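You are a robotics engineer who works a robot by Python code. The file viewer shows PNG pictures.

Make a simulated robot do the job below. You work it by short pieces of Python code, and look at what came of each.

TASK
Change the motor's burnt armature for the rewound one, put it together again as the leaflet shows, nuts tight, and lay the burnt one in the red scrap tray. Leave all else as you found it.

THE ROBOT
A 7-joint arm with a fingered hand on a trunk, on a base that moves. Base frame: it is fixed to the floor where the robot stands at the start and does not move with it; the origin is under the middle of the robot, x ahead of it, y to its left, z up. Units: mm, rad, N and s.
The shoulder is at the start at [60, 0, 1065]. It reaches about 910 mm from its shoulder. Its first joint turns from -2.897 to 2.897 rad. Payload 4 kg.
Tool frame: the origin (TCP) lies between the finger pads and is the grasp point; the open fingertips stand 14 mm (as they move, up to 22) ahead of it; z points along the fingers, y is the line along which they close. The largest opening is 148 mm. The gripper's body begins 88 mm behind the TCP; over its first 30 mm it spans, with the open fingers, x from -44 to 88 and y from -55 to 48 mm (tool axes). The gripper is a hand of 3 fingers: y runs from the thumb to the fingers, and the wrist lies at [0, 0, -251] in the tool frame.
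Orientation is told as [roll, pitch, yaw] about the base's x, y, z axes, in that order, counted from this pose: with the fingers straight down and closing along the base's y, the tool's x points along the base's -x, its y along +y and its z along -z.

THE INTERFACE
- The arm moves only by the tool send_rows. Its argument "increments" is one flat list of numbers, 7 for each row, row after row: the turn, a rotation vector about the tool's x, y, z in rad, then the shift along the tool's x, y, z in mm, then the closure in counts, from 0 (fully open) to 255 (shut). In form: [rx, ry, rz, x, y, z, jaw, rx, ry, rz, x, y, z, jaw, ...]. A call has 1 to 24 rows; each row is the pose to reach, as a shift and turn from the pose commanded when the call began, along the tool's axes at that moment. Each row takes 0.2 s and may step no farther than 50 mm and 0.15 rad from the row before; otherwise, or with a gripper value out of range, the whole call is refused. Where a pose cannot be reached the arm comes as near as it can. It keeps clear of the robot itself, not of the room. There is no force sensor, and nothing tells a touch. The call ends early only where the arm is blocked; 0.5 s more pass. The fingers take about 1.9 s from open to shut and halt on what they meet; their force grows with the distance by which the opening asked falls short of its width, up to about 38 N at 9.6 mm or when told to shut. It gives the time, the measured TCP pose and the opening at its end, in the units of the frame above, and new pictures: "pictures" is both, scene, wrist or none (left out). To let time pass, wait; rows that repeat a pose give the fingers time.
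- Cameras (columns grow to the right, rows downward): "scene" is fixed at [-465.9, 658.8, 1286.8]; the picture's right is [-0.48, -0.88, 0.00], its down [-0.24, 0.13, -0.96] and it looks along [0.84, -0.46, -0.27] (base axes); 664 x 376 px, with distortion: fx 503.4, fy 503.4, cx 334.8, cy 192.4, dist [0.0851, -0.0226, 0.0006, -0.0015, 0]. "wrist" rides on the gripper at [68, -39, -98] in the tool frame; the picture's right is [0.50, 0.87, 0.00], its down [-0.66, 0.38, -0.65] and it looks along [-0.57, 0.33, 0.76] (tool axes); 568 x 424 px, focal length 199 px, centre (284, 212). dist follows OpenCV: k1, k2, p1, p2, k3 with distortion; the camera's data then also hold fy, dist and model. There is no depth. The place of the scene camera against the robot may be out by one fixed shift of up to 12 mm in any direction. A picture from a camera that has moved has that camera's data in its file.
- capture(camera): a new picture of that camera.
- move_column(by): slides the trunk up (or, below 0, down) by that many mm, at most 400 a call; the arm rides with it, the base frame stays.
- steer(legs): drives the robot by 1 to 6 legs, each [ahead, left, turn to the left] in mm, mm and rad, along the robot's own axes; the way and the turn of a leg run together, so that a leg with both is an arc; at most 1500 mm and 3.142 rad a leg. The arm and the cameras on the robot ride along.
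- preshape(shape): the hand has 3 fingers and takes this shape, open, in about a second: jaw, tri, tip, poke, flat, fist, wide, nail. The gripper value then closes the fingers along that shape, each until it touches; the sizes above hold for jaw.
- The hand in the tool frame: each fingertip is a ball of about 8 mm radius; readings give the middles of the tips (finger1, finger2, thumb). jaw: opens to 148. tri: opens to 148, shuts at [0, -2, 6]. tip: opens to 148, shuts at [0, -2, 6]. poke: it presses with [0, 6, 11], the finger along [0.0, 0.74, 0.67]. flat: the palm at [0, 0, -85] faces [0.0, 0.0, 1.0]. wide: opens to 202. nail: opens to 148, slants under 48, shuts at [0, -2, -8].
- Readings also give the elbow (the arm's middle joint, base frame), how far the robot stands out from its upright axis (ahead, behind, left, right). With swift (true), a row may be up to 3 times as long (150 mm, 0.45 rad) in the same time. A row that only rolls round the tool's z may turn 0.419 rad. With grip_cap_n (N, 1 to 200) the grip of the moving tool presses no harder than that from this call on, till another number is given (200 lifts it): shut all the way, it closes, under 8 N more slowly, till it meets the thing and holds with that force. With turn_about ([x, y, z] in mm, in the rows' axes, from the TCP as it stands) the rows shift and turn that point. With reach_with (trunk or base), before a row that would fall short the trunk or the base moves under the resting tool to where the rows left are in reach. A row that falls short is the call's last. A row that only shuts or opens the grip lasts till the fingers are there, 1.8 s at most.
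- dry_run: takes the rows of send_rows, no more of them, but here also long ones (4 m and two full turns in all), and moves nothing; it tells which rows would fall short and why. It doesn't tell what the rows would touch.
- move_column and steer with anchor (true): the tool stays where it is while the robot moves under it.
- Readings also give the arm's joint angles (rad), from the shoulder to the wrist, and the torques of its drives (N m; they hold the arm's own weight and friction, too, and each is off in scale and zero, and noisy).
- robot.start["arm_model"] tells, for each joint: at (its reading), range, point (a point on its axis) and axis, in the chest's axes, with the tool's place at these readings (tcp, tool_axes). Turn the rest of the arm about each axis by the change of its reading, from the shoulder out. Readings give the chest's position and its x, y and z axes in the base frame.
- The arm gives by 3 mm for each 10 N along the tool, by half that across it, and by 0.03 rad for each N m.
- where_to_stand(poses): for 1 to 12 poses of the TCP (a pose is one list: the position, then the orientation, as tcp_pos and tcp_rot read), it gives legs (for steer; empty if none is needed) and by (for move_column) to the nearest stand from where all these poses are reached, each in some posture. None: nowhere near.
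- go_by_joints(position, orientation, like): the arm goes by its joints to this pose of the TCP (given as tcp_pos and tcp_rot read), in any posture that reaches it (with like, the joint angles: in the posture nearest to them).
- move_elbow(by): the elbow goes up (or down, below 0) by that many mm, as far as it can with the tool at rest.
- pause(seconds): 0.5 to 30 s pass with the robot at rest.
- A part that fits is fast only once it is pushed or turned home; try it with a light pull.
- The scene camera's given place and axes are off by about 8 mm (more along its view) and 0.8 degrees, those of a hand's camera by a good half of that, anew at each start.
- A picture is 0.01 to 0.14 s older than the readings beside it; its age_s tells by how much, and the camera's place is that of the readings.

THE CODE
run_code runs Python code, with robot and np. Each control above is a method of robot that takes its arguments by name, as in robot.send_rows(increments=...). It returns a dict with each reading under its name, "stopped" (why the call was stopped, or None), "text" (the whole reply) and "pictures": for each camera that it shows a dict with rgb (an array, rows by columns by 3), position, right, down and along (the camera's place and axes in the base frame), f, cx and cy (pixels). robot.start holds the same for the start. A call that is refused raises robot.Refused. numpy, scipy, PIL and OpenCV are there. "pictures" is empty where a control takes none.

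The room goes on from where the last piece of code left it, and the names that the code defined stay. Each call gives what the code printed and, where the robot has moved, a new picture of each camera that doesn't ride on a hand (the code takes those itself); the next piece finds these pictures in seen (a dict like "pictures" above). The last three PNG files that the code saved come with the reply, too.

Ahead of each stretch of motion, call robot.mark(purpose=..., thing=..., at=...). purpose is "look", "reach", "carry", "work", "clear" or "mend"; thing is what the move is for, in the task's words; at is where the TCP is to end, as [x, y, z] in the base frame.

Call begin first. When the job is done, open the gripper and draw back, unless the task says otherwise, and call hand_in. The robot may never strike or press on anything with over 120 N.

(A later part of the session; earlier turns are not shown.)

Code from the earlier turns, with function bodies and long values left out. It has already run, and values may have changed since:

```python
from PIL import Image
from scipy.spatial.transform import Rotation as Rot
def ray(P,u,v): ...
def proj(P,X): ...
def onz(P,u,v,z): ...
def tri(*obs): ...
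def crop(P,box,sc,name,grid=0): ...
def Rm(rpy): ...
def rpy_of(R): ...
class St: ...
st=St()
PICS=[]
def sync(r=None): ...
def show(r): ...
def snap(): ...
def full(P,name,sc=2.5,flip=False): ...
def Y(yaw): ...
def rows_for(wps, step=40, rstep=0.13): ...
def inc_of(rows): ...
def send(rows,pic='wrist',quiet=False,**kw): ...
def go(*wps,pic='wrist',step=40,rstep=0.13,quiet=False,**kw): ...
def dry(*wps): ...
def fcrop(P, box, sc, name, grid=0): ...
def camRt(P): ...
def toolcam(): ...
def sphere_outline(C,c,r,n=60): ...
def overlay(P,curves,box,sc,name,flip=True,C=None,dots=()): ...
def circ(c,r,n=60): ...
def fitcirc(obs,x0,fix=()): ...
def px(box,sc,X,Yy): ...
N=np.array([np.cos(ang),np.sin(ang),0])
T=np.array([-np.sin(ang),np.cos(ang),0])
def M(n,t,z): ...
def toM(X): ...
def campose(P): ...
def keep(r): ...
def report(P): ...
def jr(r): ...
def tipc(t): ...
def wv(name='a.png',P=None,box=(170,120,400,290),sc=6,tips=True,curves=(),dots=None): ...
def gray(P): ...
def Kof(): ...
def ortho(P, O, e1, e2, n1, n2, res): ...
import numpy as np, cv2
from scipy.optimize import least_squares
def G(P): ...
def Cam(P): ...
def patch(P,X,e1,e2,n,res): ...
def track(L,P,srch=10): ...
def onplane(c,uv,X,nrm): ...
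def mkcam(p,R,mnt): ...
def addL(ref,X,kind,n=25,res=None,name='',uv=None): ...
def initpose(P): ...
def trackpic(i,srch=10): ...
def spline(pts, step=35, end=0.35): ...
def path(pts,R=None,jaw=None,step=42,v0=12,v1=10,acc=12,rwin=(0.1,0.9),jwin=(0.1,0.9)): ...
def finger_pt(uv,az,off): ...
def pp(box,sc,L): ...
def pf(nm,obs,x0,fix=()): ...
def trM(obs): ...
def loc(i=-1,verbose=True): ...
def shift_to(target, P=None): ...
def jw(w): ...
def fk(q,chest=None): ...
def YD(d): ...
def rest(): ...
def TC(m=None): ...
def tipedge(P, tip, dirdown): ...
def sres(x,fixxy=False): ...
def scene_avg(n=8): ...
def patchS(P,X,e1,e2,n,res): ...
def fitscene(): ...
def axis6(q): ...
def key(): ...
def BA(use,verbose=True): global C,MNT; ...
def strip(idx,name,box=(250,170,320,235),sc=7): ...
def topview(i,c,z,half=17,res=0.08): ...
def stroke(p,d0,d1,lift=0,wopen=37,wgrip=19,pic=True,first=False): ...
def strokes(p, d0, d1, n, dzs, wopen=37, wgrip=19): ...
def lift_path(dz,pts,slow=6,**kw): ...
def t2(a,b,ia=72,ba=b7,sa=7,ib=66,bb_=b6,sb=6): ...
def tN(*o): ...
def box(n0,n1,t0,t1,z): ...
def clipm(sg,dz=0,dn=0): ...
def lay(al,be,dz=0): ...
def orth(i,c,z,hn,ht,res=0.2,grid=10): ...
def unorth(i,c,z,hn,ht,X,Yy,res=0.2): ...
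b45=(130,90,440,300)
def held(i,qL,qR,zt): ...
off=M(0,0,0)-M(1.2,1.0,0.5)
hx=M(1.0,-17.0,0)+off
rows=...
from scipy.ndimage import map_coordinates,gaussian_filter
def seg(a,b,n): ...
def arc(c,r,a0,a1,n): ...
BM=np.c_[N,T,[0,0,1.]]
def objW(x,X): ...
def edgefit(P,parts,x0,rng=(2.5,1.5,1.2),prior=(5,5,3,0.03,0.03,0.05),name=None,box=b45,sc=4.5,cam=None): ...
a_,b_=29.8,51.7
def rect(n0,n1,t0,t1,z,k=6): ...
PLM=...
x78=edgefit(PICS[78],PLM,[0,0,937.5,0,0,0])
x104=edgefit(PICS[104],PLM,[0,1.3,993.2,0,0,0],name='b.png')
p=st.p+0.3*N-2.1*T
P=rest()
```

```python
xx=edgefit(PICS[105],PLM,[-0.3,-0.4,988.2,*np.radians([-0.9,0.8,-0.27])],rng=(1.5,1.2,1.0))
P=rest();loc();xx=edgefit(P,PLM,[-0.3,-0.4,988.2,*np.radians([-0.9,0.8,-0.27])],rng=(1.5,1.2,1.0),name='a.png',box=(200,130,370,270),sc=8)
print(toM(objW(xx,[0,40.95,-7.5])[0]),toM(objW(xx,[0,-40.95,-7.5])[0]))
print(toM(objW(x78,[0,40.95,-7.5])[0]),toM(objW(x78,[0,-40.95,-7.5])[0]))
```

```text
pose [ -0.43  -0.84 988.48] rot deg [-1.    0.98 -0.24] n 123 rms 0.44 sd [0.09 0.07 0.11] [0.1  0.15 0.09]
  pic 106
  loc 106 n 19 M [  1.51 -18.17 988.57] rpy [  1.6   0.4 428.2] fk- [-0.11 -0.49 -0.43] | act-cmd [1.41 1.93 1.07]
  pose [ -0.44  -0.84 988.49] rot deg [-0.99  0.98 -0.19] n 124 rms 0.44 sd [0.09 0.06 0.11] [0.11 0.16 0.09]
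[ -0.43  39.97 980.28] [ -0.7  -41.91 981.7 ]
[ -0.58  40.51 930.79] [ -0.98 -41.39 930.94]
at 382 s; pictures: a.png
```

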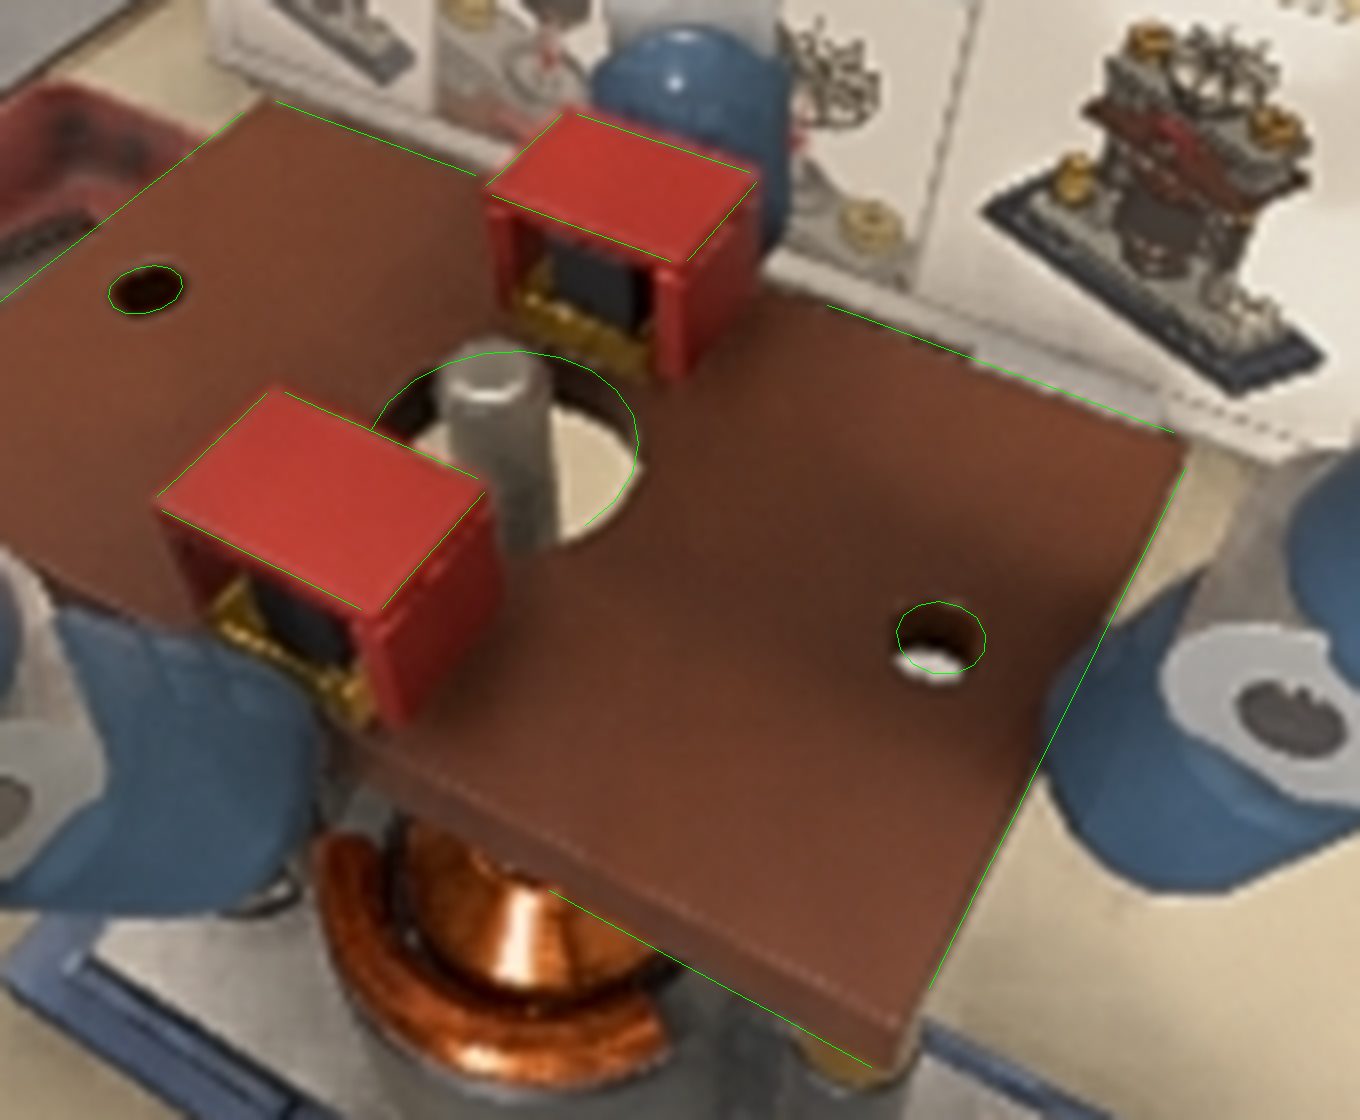

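```python
p=st.p-0.1*N+0.3*T
r=go((p+[0,0,-7],None,None,2.5),pic=None)
P=rest();loc();xx=edgefit(P,PLM,[-0.4,-0.4,toM(P['bp'])[2]-0.1,*np.radians([-0.9,0.8,-0.27])],rng=(2,1.2,1.0),name='a.png',box=(200,130,370,270),sc=8)
```

```text
t 383.3 pos [633.5, 148.1, 981.5] rot [0.002, -0.001, 0.429] w 65.9 stop None
  tips [[36.4, 19.9, 4.9], [-35.6, 20.4, 5.4], [-0.5, -37.8, 4.6]] q [-0.466, 0.312, -0.138, 1.827, 0.052, 1.004, -1.693]
  tq [-0.23, -14.63, -0.28, -4.98, -0.09, -0.04, 0.07] chest [170.8, 0.9, 1065.8]
  cmd [632.45 146.59 980.5 ] [0.   0.   0.43] err [1.05 1.51 1.  ]
  pic 107
  loc 107 n 19 M [  1.8  -18.98 981.11] rpy [  1.2  -0.9 428.9] fk- [0.3  0.12 0.65] | act-cmd [1.8  0.82 0.61]
  pose [ -0.26  -1.07 980.91] rot deg [-0.59  0.89 -0.41] n 128 rms 0.4 sd [0.1  0.07 0.11] [0.09 0.12 0.09]
at 383 s; pictures: scene, a.png
```

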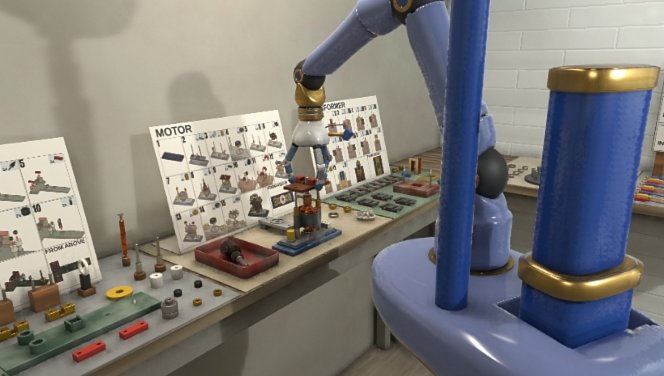

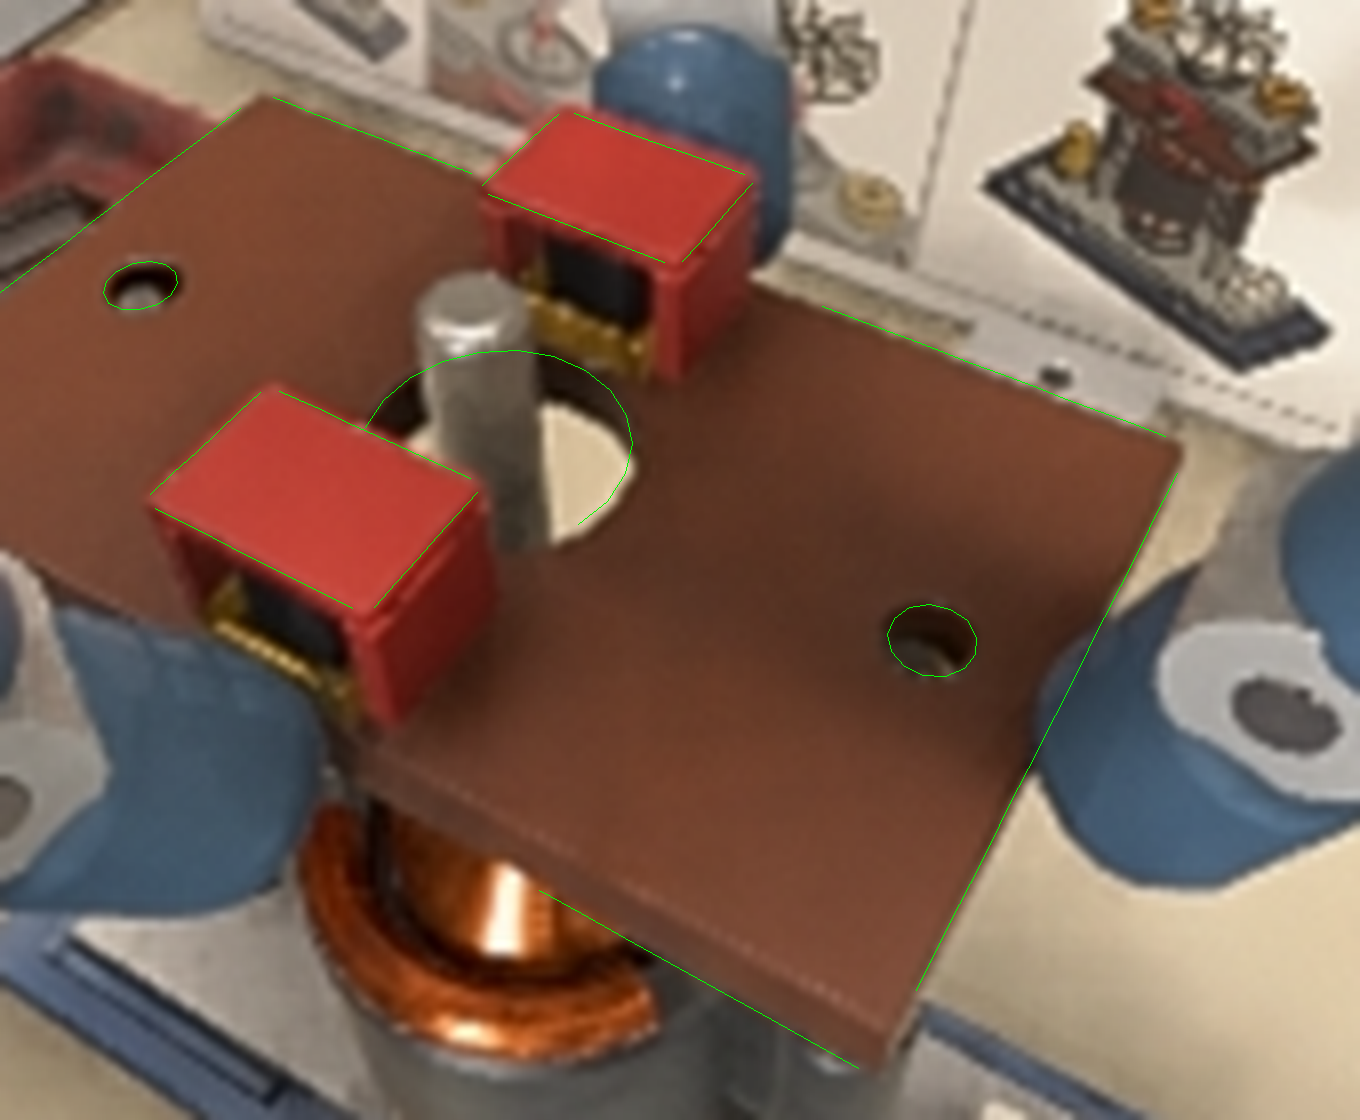

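```python
p=st.p-0.3*N+0.6*T
r=go((p+[0,0,-17],None,None,6),(p+[0,0,-29],None,None,3),pic=None)
P=rest();loc();xx=edgefit(P,PLM,[-0.4,-0.4,toM(P['bp'])[2]-0.1,*np.radians([-0.6,0.8,-0.27])],rng=(2,1.2,1.0),name='a.png',box=(200,130,370,270),sc=8)
```

```text
t 385.2 pos [633.0, 148.3, 952.6] rot [0.002, -0.001, 0.429] w 67.6 stop None
  tips [[37.2, 20.9, 6.4], [-37.2, 20.4, 6.7], [0.1, -40.6, 6.0]] q [-0.459, 0.353, -0.129, 1.869, 0.058, 0.922, -1.698]
  tq [0.1, -14.67, 0.01, -5.01, 0.01, 0.05, 0.03] chest [170.9, 0.9, 1065.8]
  cmd [631.93 147.01 951.5 ] [0.   0.   0.43] err [1.07 1.29 1.1 ]
  pic 108
  loc 108 n 17 M [  1.18 -18.73 951.6 ] rpy [  1.   -1.  429.3] fk- [0.49 0.4  0.48] | act-cmd [1.48 0.47 0.1 ]
  pose [ -0.06  -0.27 950.24] rot deg [2.28 0.47 0.46] n 105 rms 0.4 sd [0.11 0.07 0.12] [0.12 0.16 0.11]
at 385 s; pictures: scene, a.png
```

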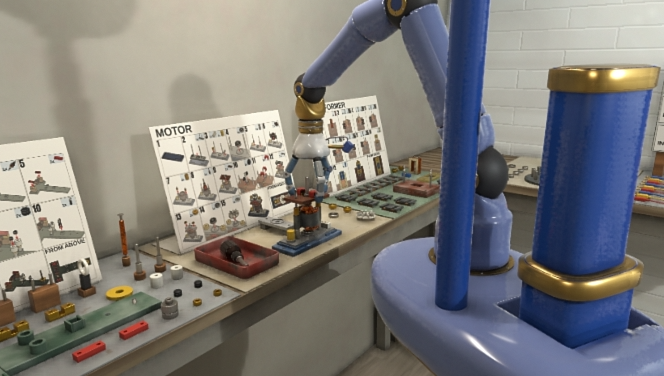

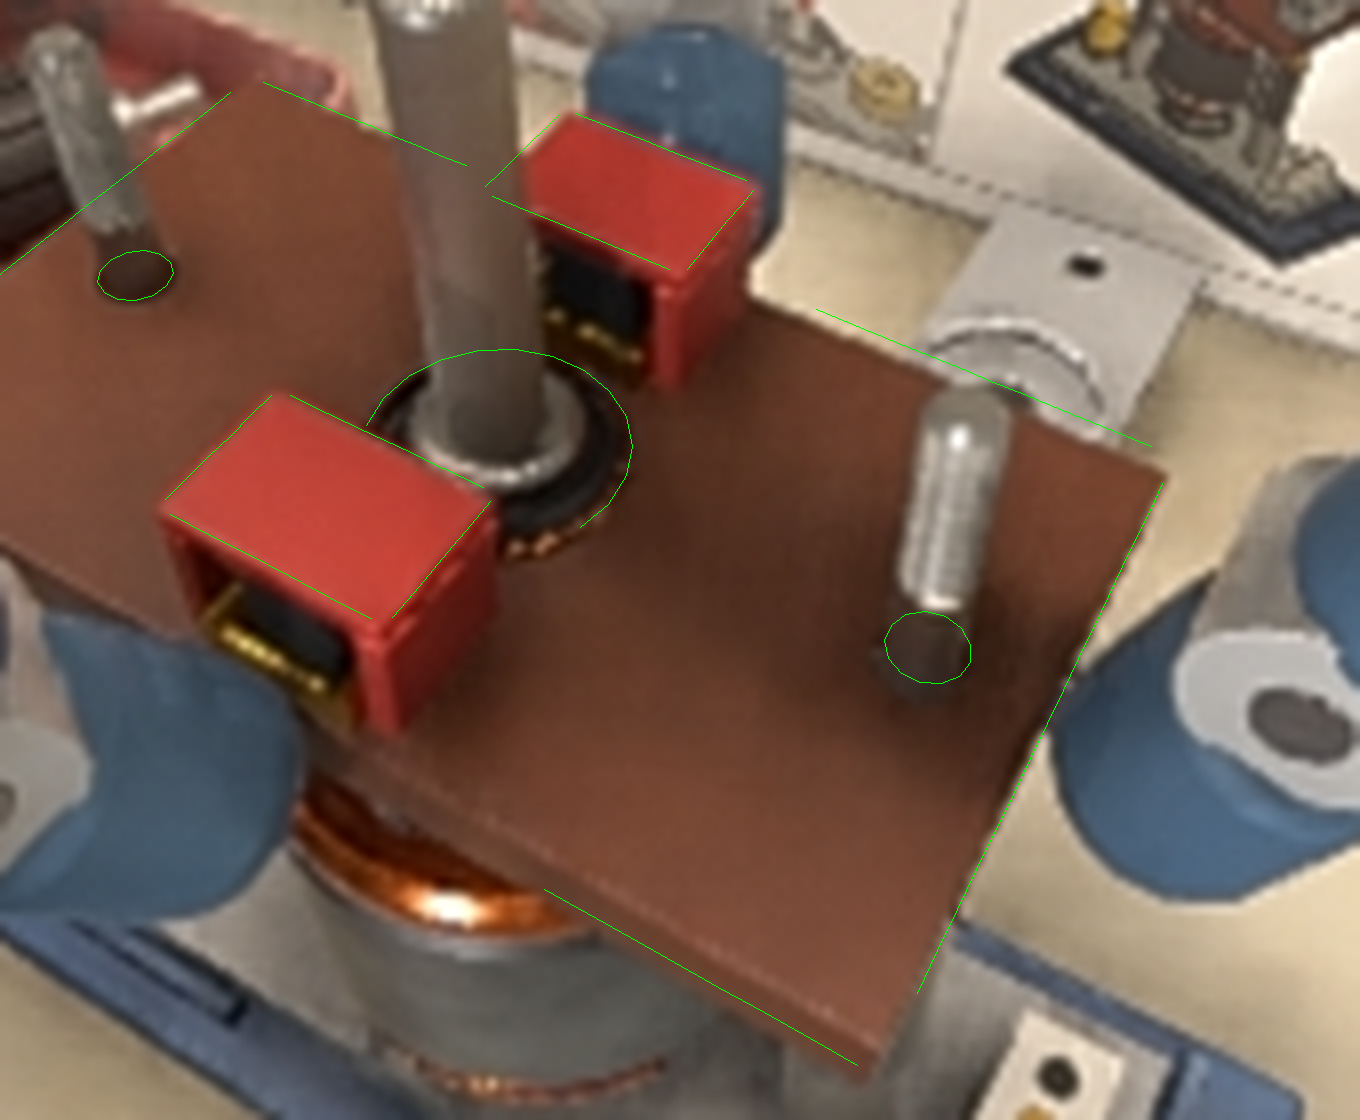

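```python
xx=edgefit(PICS[108],PLM,[-0.4,-0.4,949.5,*np.radians([4,0.8,-0.27])],rng=(2.5,1.5,1.0),prior=(5,5,3,0.1,0.1,0.05),name='a.png',box=(170,110,400,290),sc=6)
S=scene_avg(12);crop(S,(275,160,345,240),12,'b.png')
```

```text
pose [ -0.41  -0.11 949.78] rot deg [ 2.98  0.91 -0.12] n 125 rms 0.38 sd [0.08 0.05 0.1 ] [0.1  0.14 0.08]
at 385 s; pictures: a.png, b.png
```

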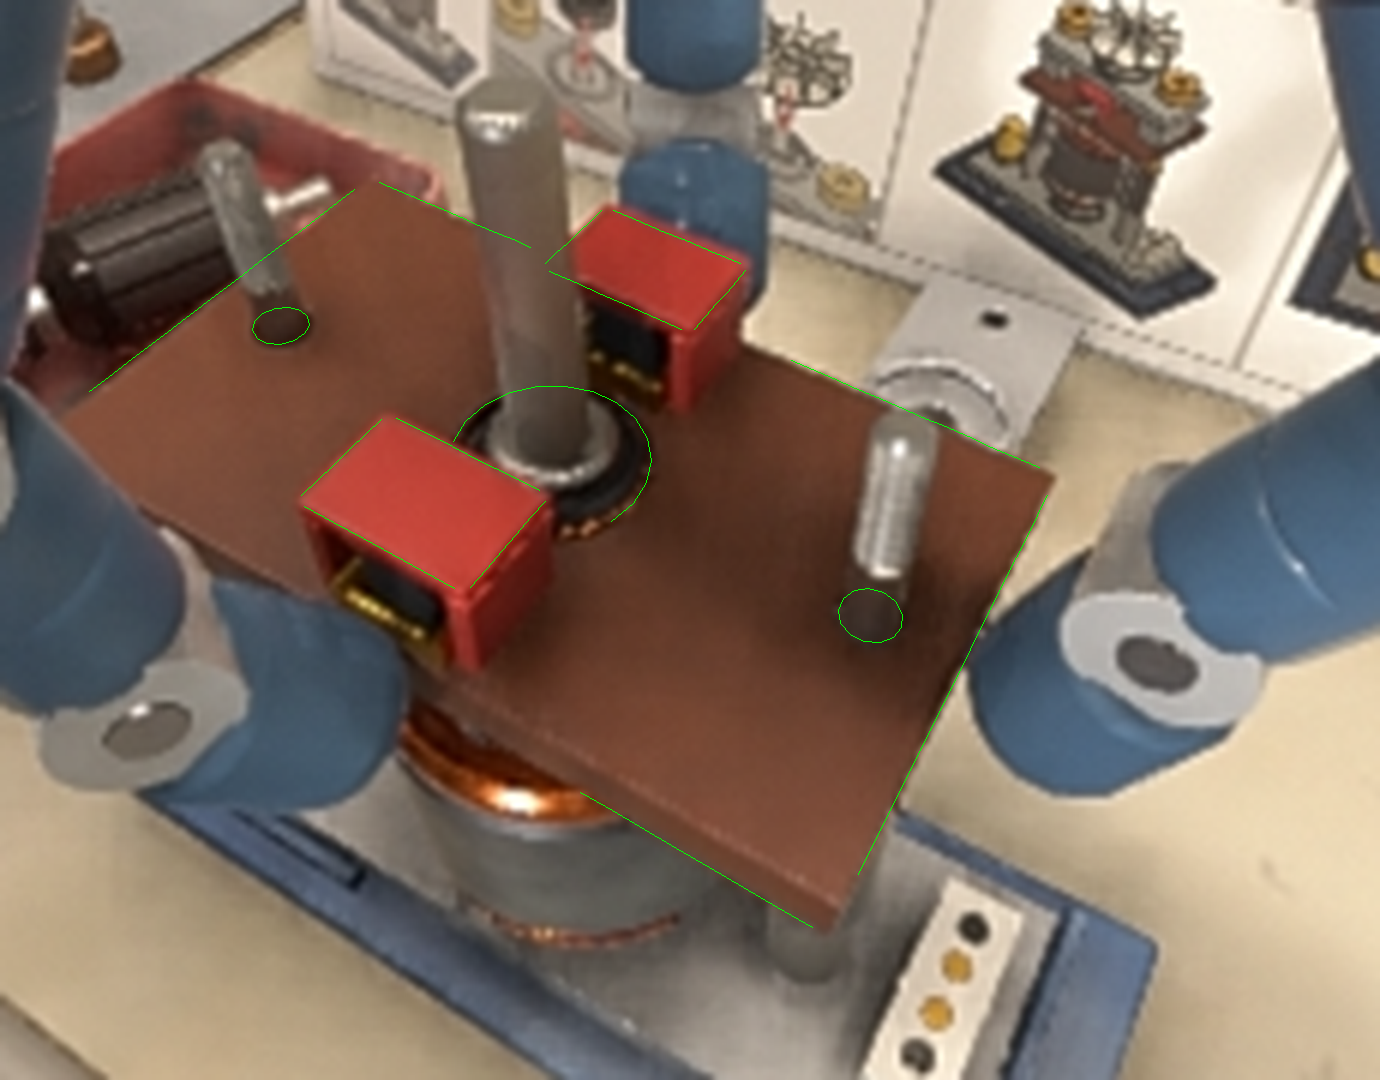

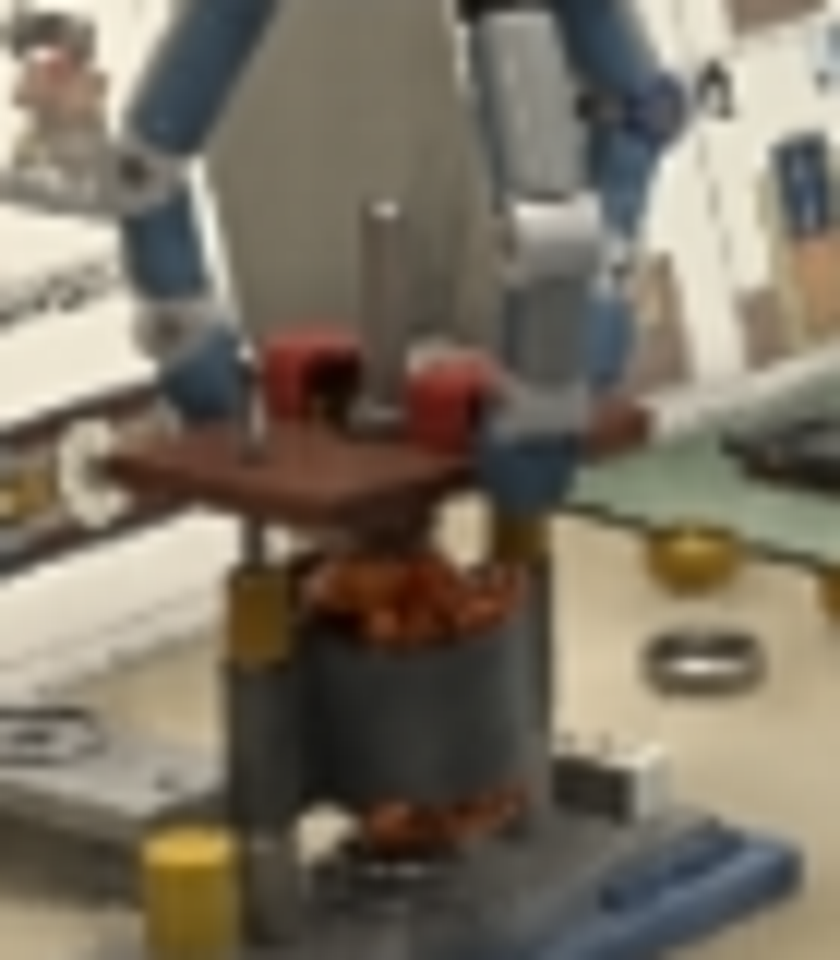

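```python
p=st.p+0.8*T
r=go((p+[0,0,-12],None,None,3),pic=None)
P=rest();loc();xx=edgefit(P,PLM,[-0.4,-0.4,938.7,*np.radians([1,0.8,-0.27])],rng=(2.5,1.5,1.0),prior=(5,5,3,0.1,0.1,0.05),name='a.png',box=(170,110,400,290),sc=6)
```

```text
t 386.6 pos [633.1, 148.3, 939.3] rot [0.002, -0.001, 0.429] w 66.5 stop None
  tips [[36.5, 20.0, 6.0], [-37.2, 20.4, 6.7], [0.1, -40.6, 6.0]] q [-0.457, 0.37, -0.126, 1.885, 0.059, 0.888, -1.696]
  tq [-0.23, -14.69, 0.14, -4.66, 0.09, 0.02, 0.03] chest [170.9, 0.9, 1065.8]
  cmd [631.59 147.74 939.5 ] [0.   0.   0.43] err [ 1.51  0.56 -0.2 ]
  pic 109
  loc 109 n 14 M [  1.06 -17.48 939.61] rpy [  1.2  -1.  428.9] fk- [ 0.36 -0.9   0.73] | act-cmd [1.36 0.92 0.11]
  pose [ -0.59   0.17 938.23] rot deg [-0.05  0.98 -0.38] n 119 rms 0.38 sd [0.09 0.06 0.11] [0.1  0.14 0.08]
at 387 s; pictures: scene, a.png
```

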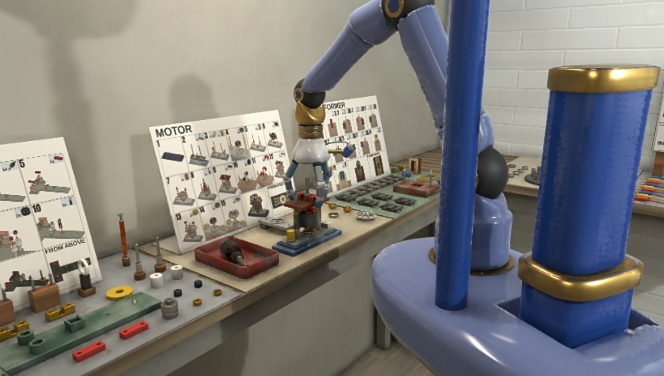

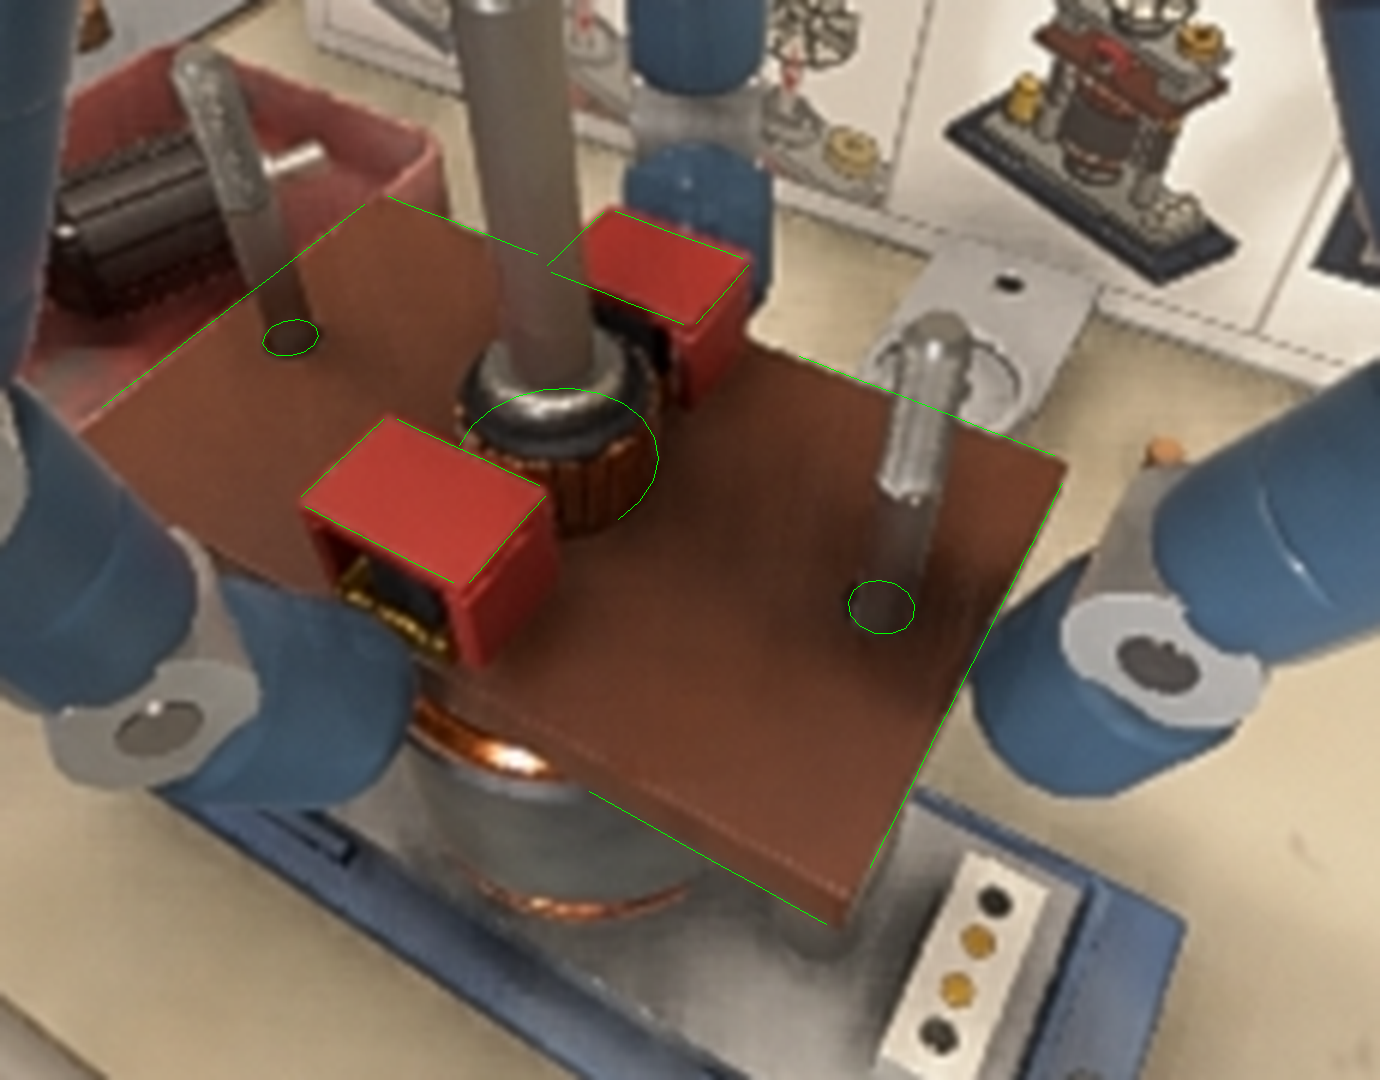

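```python
robot.mark(purpose='clear',thing='brush plate',at=list(map(float,M(5,-16,1020))))
p=st.p.copy()
r=go((p,None,jw(80)),(p,None,jw(88)),(p+[0,0,12],None,None,12),(p+[0,0,40],None,None,28),(p+[0,0,82],None,None,42),pic=None)
P=rest();loc();xx=edgefit(P,PLM,[-0.4,-0.4,938.3,*np.radians([0,0.8,-0.27])],rng=(2.5,1.5,1.0),name='a.png',box=(190,60,380,230),sc=7)
wv('b.png',P=PICS[70],box=b45,sc=4.5)
for i in range(62,71): print(i,toM(PICS[i]['bp']) if 'bp' in PICS[i] else None, PICS[i]['tips'].round(0).tolist())
```

```text
t 388.7 pos [632.7, 149.9, 1023.4] rot [-0.001, -0.004, 0.428] w 86.6 stop None
  tips [[45.1, 26.7, 4.3], [-45.2, 25.2, 5.4], [-0.9, -51.4, 7.0]] q [-0.456, 0.258, -0.119, 1.763, 0.035, 1.121, -1.674]
  tq [0.48, -12.83, 0.09, -5.37, 0.06, 0.13, 0.02] chest [170.9, 1.0, 1065.8]
  cmd [ 631.59  147.74 1021.5 ] [0.   0.   0.43] err [1.11 2.16 1.9 ]
  pic 110
  loc 110 n 24 M [   0.33  -16.8  1024.  ] rpy [  0.3  -2.9 429.4] fk- [-0.14  0.01 -0.24] | act-cmd [0.63 1.6  2.5 ]
  pose [  0.01   0.25 938.56] rot deg [-0.18  0.75 -0.33] n 131 rms 0.32 sd [0.11 0.08 0.23] [0.17 0.25 0.1 ]
62 [  0.29   0.07 965.98] [[17.0, 9.0, -8.0], [-17.0, 10.0, -8.0], [0.0, -21.0, -9.0]]
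63 [ -0.18   0.66 972.11] [[17.0, 9.0, -8.0], [-17.0, 10.0, -8.0], [0.0, -21.0, -9.0]]
64 [  69.94 -192.18  834.13] [[17.0, 9.0, -8.0], [-17.0, 10.0, -9.0], [0.0, -21.0, -9.0]]
65 [  70.51 -192.56  830.87] [[25.0, 16.0, -9.0], [-25.0, 15.0, -8.0], [0.0, -29.0, -8.0]]
66 [ -0.46   0.54 976.3 ] [[25.0, 16.0, -9.0], [-25.0, 15.0, -8.0], [0.0, -29.0, -8.0]]
67 [  0.79  -0.16 961.24] [[22.0, 11.0, -8.0], [-20.0, 12.0, -8.0], [0.0, -24.0, -9.0]]
68 [  1.15  -0.2  967.55] [[20.0, 11.0, -8.0], [-20.0, 11.0, -8.0], [0.0, -24.0, -9.0]]
69 [119.54 -14.19 860.67] [[21.0, 12.0, -8.0], [-20.0, 12.0, -8.0], [0.0, -24.0, -9.0]]
70 [118.92 -13.71 853.  ] [[25.0, 15.0, -8.0], [-27.0, 15.0, -8.0], [-0.0, -30.0, -8.0]]
at 389 s; pictures: scene, a.png, b.png
```

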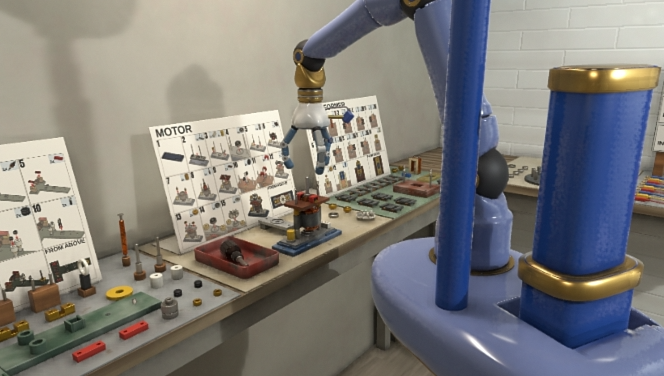

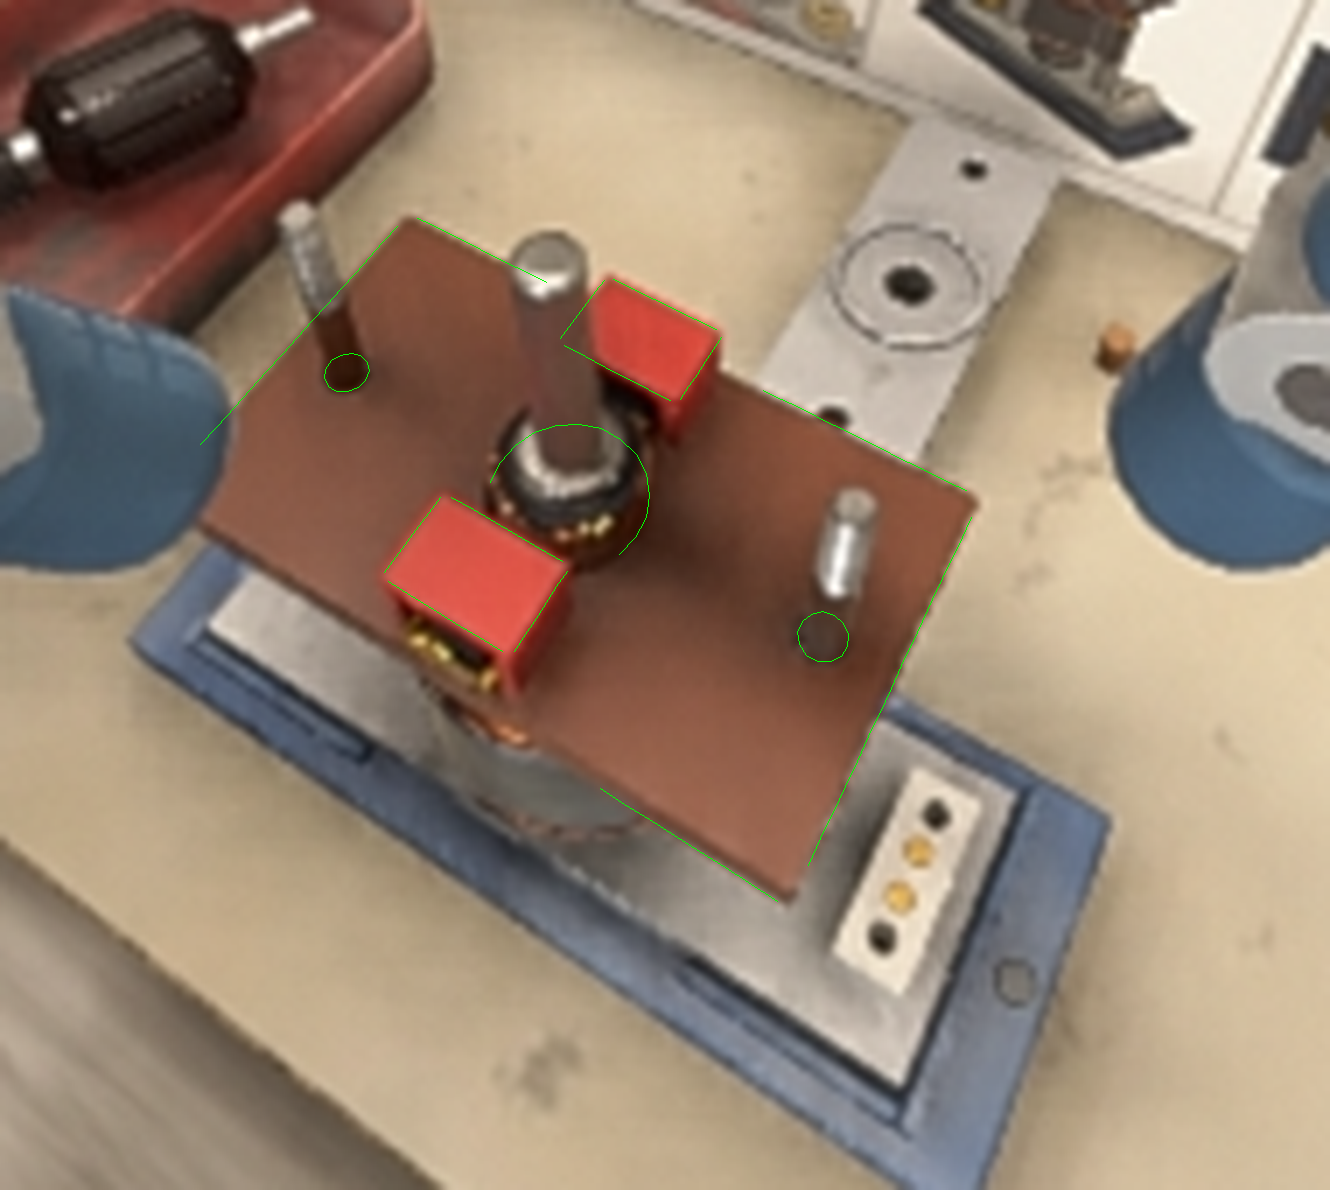

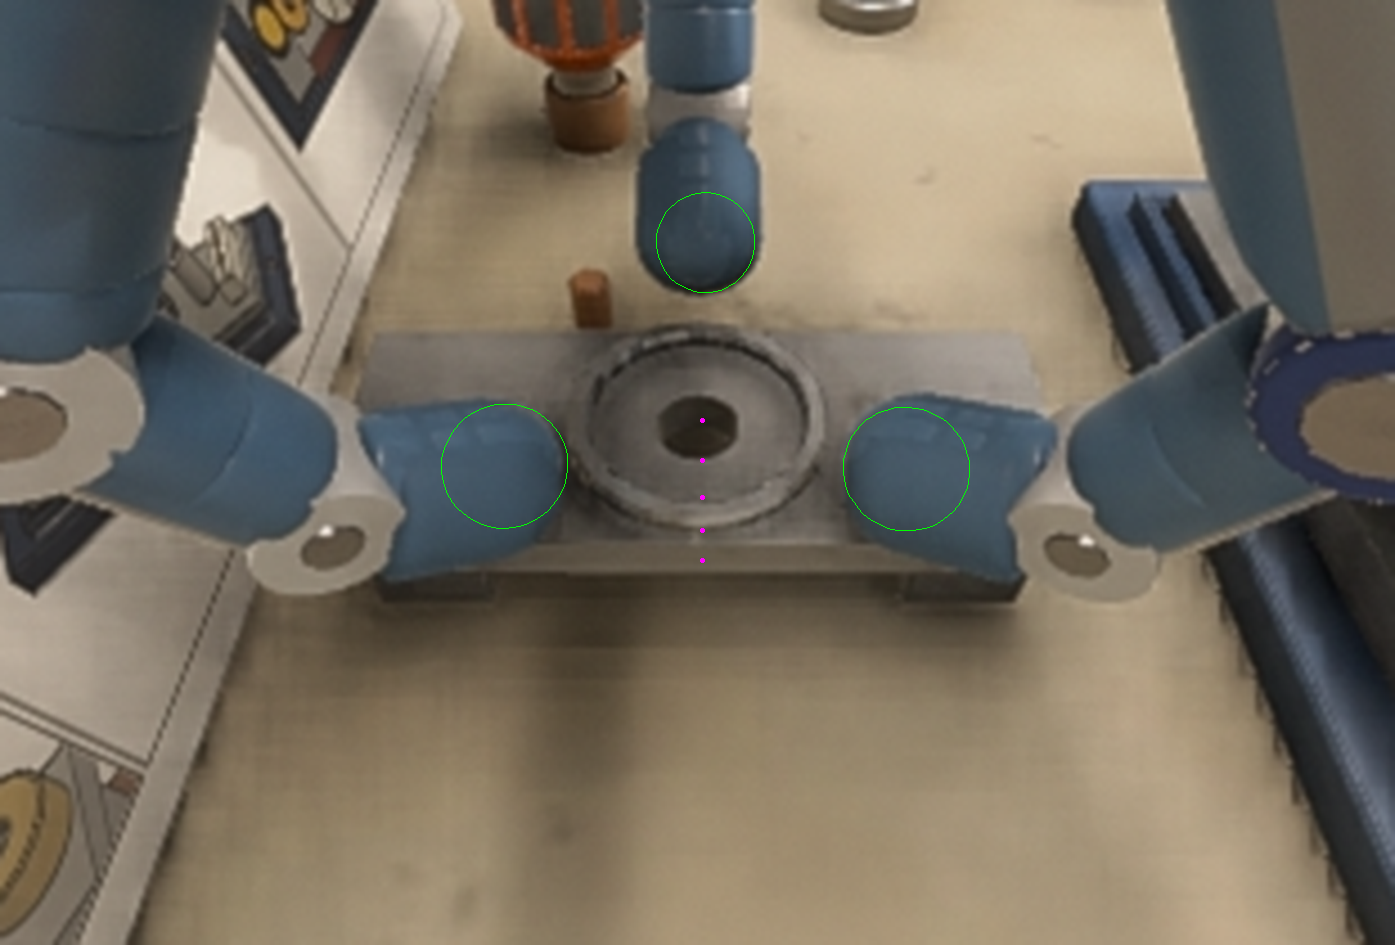

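```python
tg=M(119,-13.7,852.5)
robot.mark(purpose='reach',thing='bridge',at=list(map(float,tg)))
r=robot.preshape(shape='nail');keep(r);st.jaw=0
off=M(0,0,0)-M(0.8,0.6,0.6)
rows=path([M(55,-15,1024),M(110,-14,985),M(119,-13.7,915)+off,M(119,-13.7,868)+off],R=YD(-90),jaw=jw(44),step=40,v0=12,v1=8,acc=8,rwin=(0.0,0.85),jwin=(0.0,0.6))
print(len(rows))
def knuck(p_,R_,r=74,h=45): return [toM(p_+R_@np.array([r*np.cos(a),r*np.sin(a),-h])).round(0) for a in np.radians([30,150,270])]
for p_,R_,j_ in rows: print(toM(p_).round(0),toM(p_+R_@np.array([73,-42,-102])).round(0),knuck(p_,R_))
```

```text
19
[  12.  -18. 1022.] [ -66.  -50. 1124.] [array([ -47.,   27., 1067.]), array([  80.,   11., 1067.]), array([   2.,  -91., 1067.])]
[  24.  -17. 1023.] [ -57.  -39. 1125.] [array([ -28.,   35., 1068.]), array([  96.,    2., 1068.]), array([   5.,  -88., 1068.])]
[  37.  -16. 1022.] [ -47.  -27. 1124.] [array([  -8.,   42., 1067.]), array([ 110.,   -6., 1067.]), array([   9.,  -85., 1067.])]
[  49.  -16. 1020.] [ -35.  -16. 1122.] [array([  12.,   48., 1065.]), array([ 123.,  -15., 1065.]), array([  12.,  -80., 1065.])]
[  61.  -15. 1017.] [ -23.   -4. 1119.] [array([  32.,   53., 1062.]), array([ 134.,  -25., 1062.]), array([  16.,  -74., 1062.])]
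[  72.  -15. 1011.] [  -9.    7. 1113.] [array([  53.,   57., 1056.]), array([ 144.,  -34., 1056.]), array([  20.,  -67., 1056.])]
[  83.  -14. 1004.] [   5.   18. 1106.] [array([  73.,   59., 1049.]), array([ 151.,  -43., 1049.]), array([  24.,  -60., 1049.])]
[ 92. -14. 997.] [  19.   28. 1099.] [array([  92.,   60., 1042.]), array([ 156.,  -51., 1042.]), array([  28.,  -52., 1042.])]
[100. -14. 987.] [  33.   37. 1089.] [array([ 110.,   59., 1032.]), array([ 159.,  -59., 1032.]), array([  32.,  -43., 1032.])]
[107. -14. 977.] [  47.   45. 1079.] [array([ 125.,   57., 1022.]), array([ 159.,  -66., 1022.]), array([  35.,  -34., 1022.])]
[111. -14. 965.] [  60.   53. 1067.] [array([ 139.,   54., 1010.]), array([ 156.,  -73., 1010.]), array([  38.,  -24., 1010.])]
[114. -14. 953.] [  71.   59. 1055.] [array([150.,  50., 998.]), array([151., -78., 998.]), array([ 40., -15., 998.])]
[115. -14. 940.] [  83.   63. 1042.] [array([160.,  45., 985.]), array([144., -82., 985.]), array([ 42.,  -5., 985.])]
[116. -14. 928.] [  94.   67. 1030.] [array([168.,  38., 973.]), array([136., -86., 973.]), array([ 45.,   5., 973.])]
[117. -14. 916.] [ 106.   69. 1018.] [array([176.,  31., 961.]), array([127., -88., 961.]), array([ 49.,  14., 961.])]
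[118. -14. 903.] [ 117.   70. 1005.] [array([182.,  23., 948.]), array([118., -88., 948.]), array([ 54.,  22., 948.])]
[118. -14. 891.] [118.  70. 993.] [array([182.,  23., 936.]), array([118., -88., 936.]), array([ 54.,  23., 936.])]
[118. -14. 878.] [118.  70. 980.] [array([182.,  23., 923.]), array([118., -88., 923.]), array([ 54.,  23., 923.])]
[118. -14. 867.] [118.  70. 969.] [array([182.,  23., 912.]), array([118., -88., 912.]), array([ 54.,  23., 912.])]
at 390 s; pictures: scene
```

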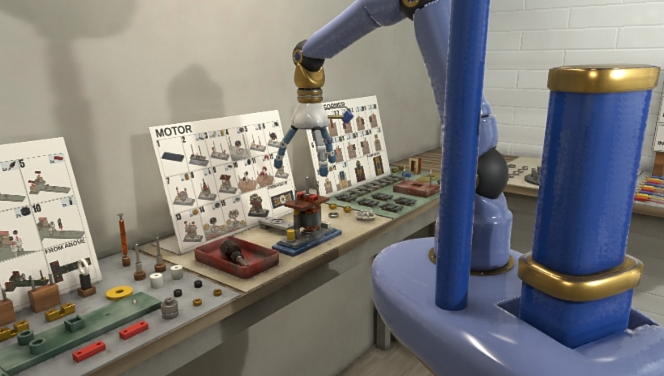

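```python
r=send(rows,pic=None)
P=rest();loc();wv('a.png',box=b45,sc=4.5)
wv('b.png',P=PICS[69],box=b45,sc=4.5)
Image.fromarray(orth(-1,(119,-13.7),852.5,60,30,res=0.12)).save('c.png')
```

```text
t 393.9 pos [739.0, 202.8, 868.9] rot [-0.004, -0.001, -1.66] w 41.9 stop None
  tips [[24.7, 15.1, -7.5], [-25.3, 15.0, -7.6], [-0.1, -30.3, -8.4]] q [-0.679, 0.836, -0.482, 1.408, 0.419, 1.004, 0.195]
  tq [-0.18, -20.44, -1.69, -4.67, 0.06, -0.07, 0.0] chest [170.8, 1.0, 1065.1]
  cmd [737.54 200.98 867.4 ] [ 0.    0.   -1.66] err [1.46 1.82 1.5 ]
  pic 111
  loc 111 n 4 M [119.18 -13.55 868.46] rpy [   -3.4    -1.7 -1660.1] fk- [-0.16 -0.15  0.72] | act-cmd [0.98 0.75 1.06]
at 394 s; pictures: scene, a.png, b.png, c.png
```

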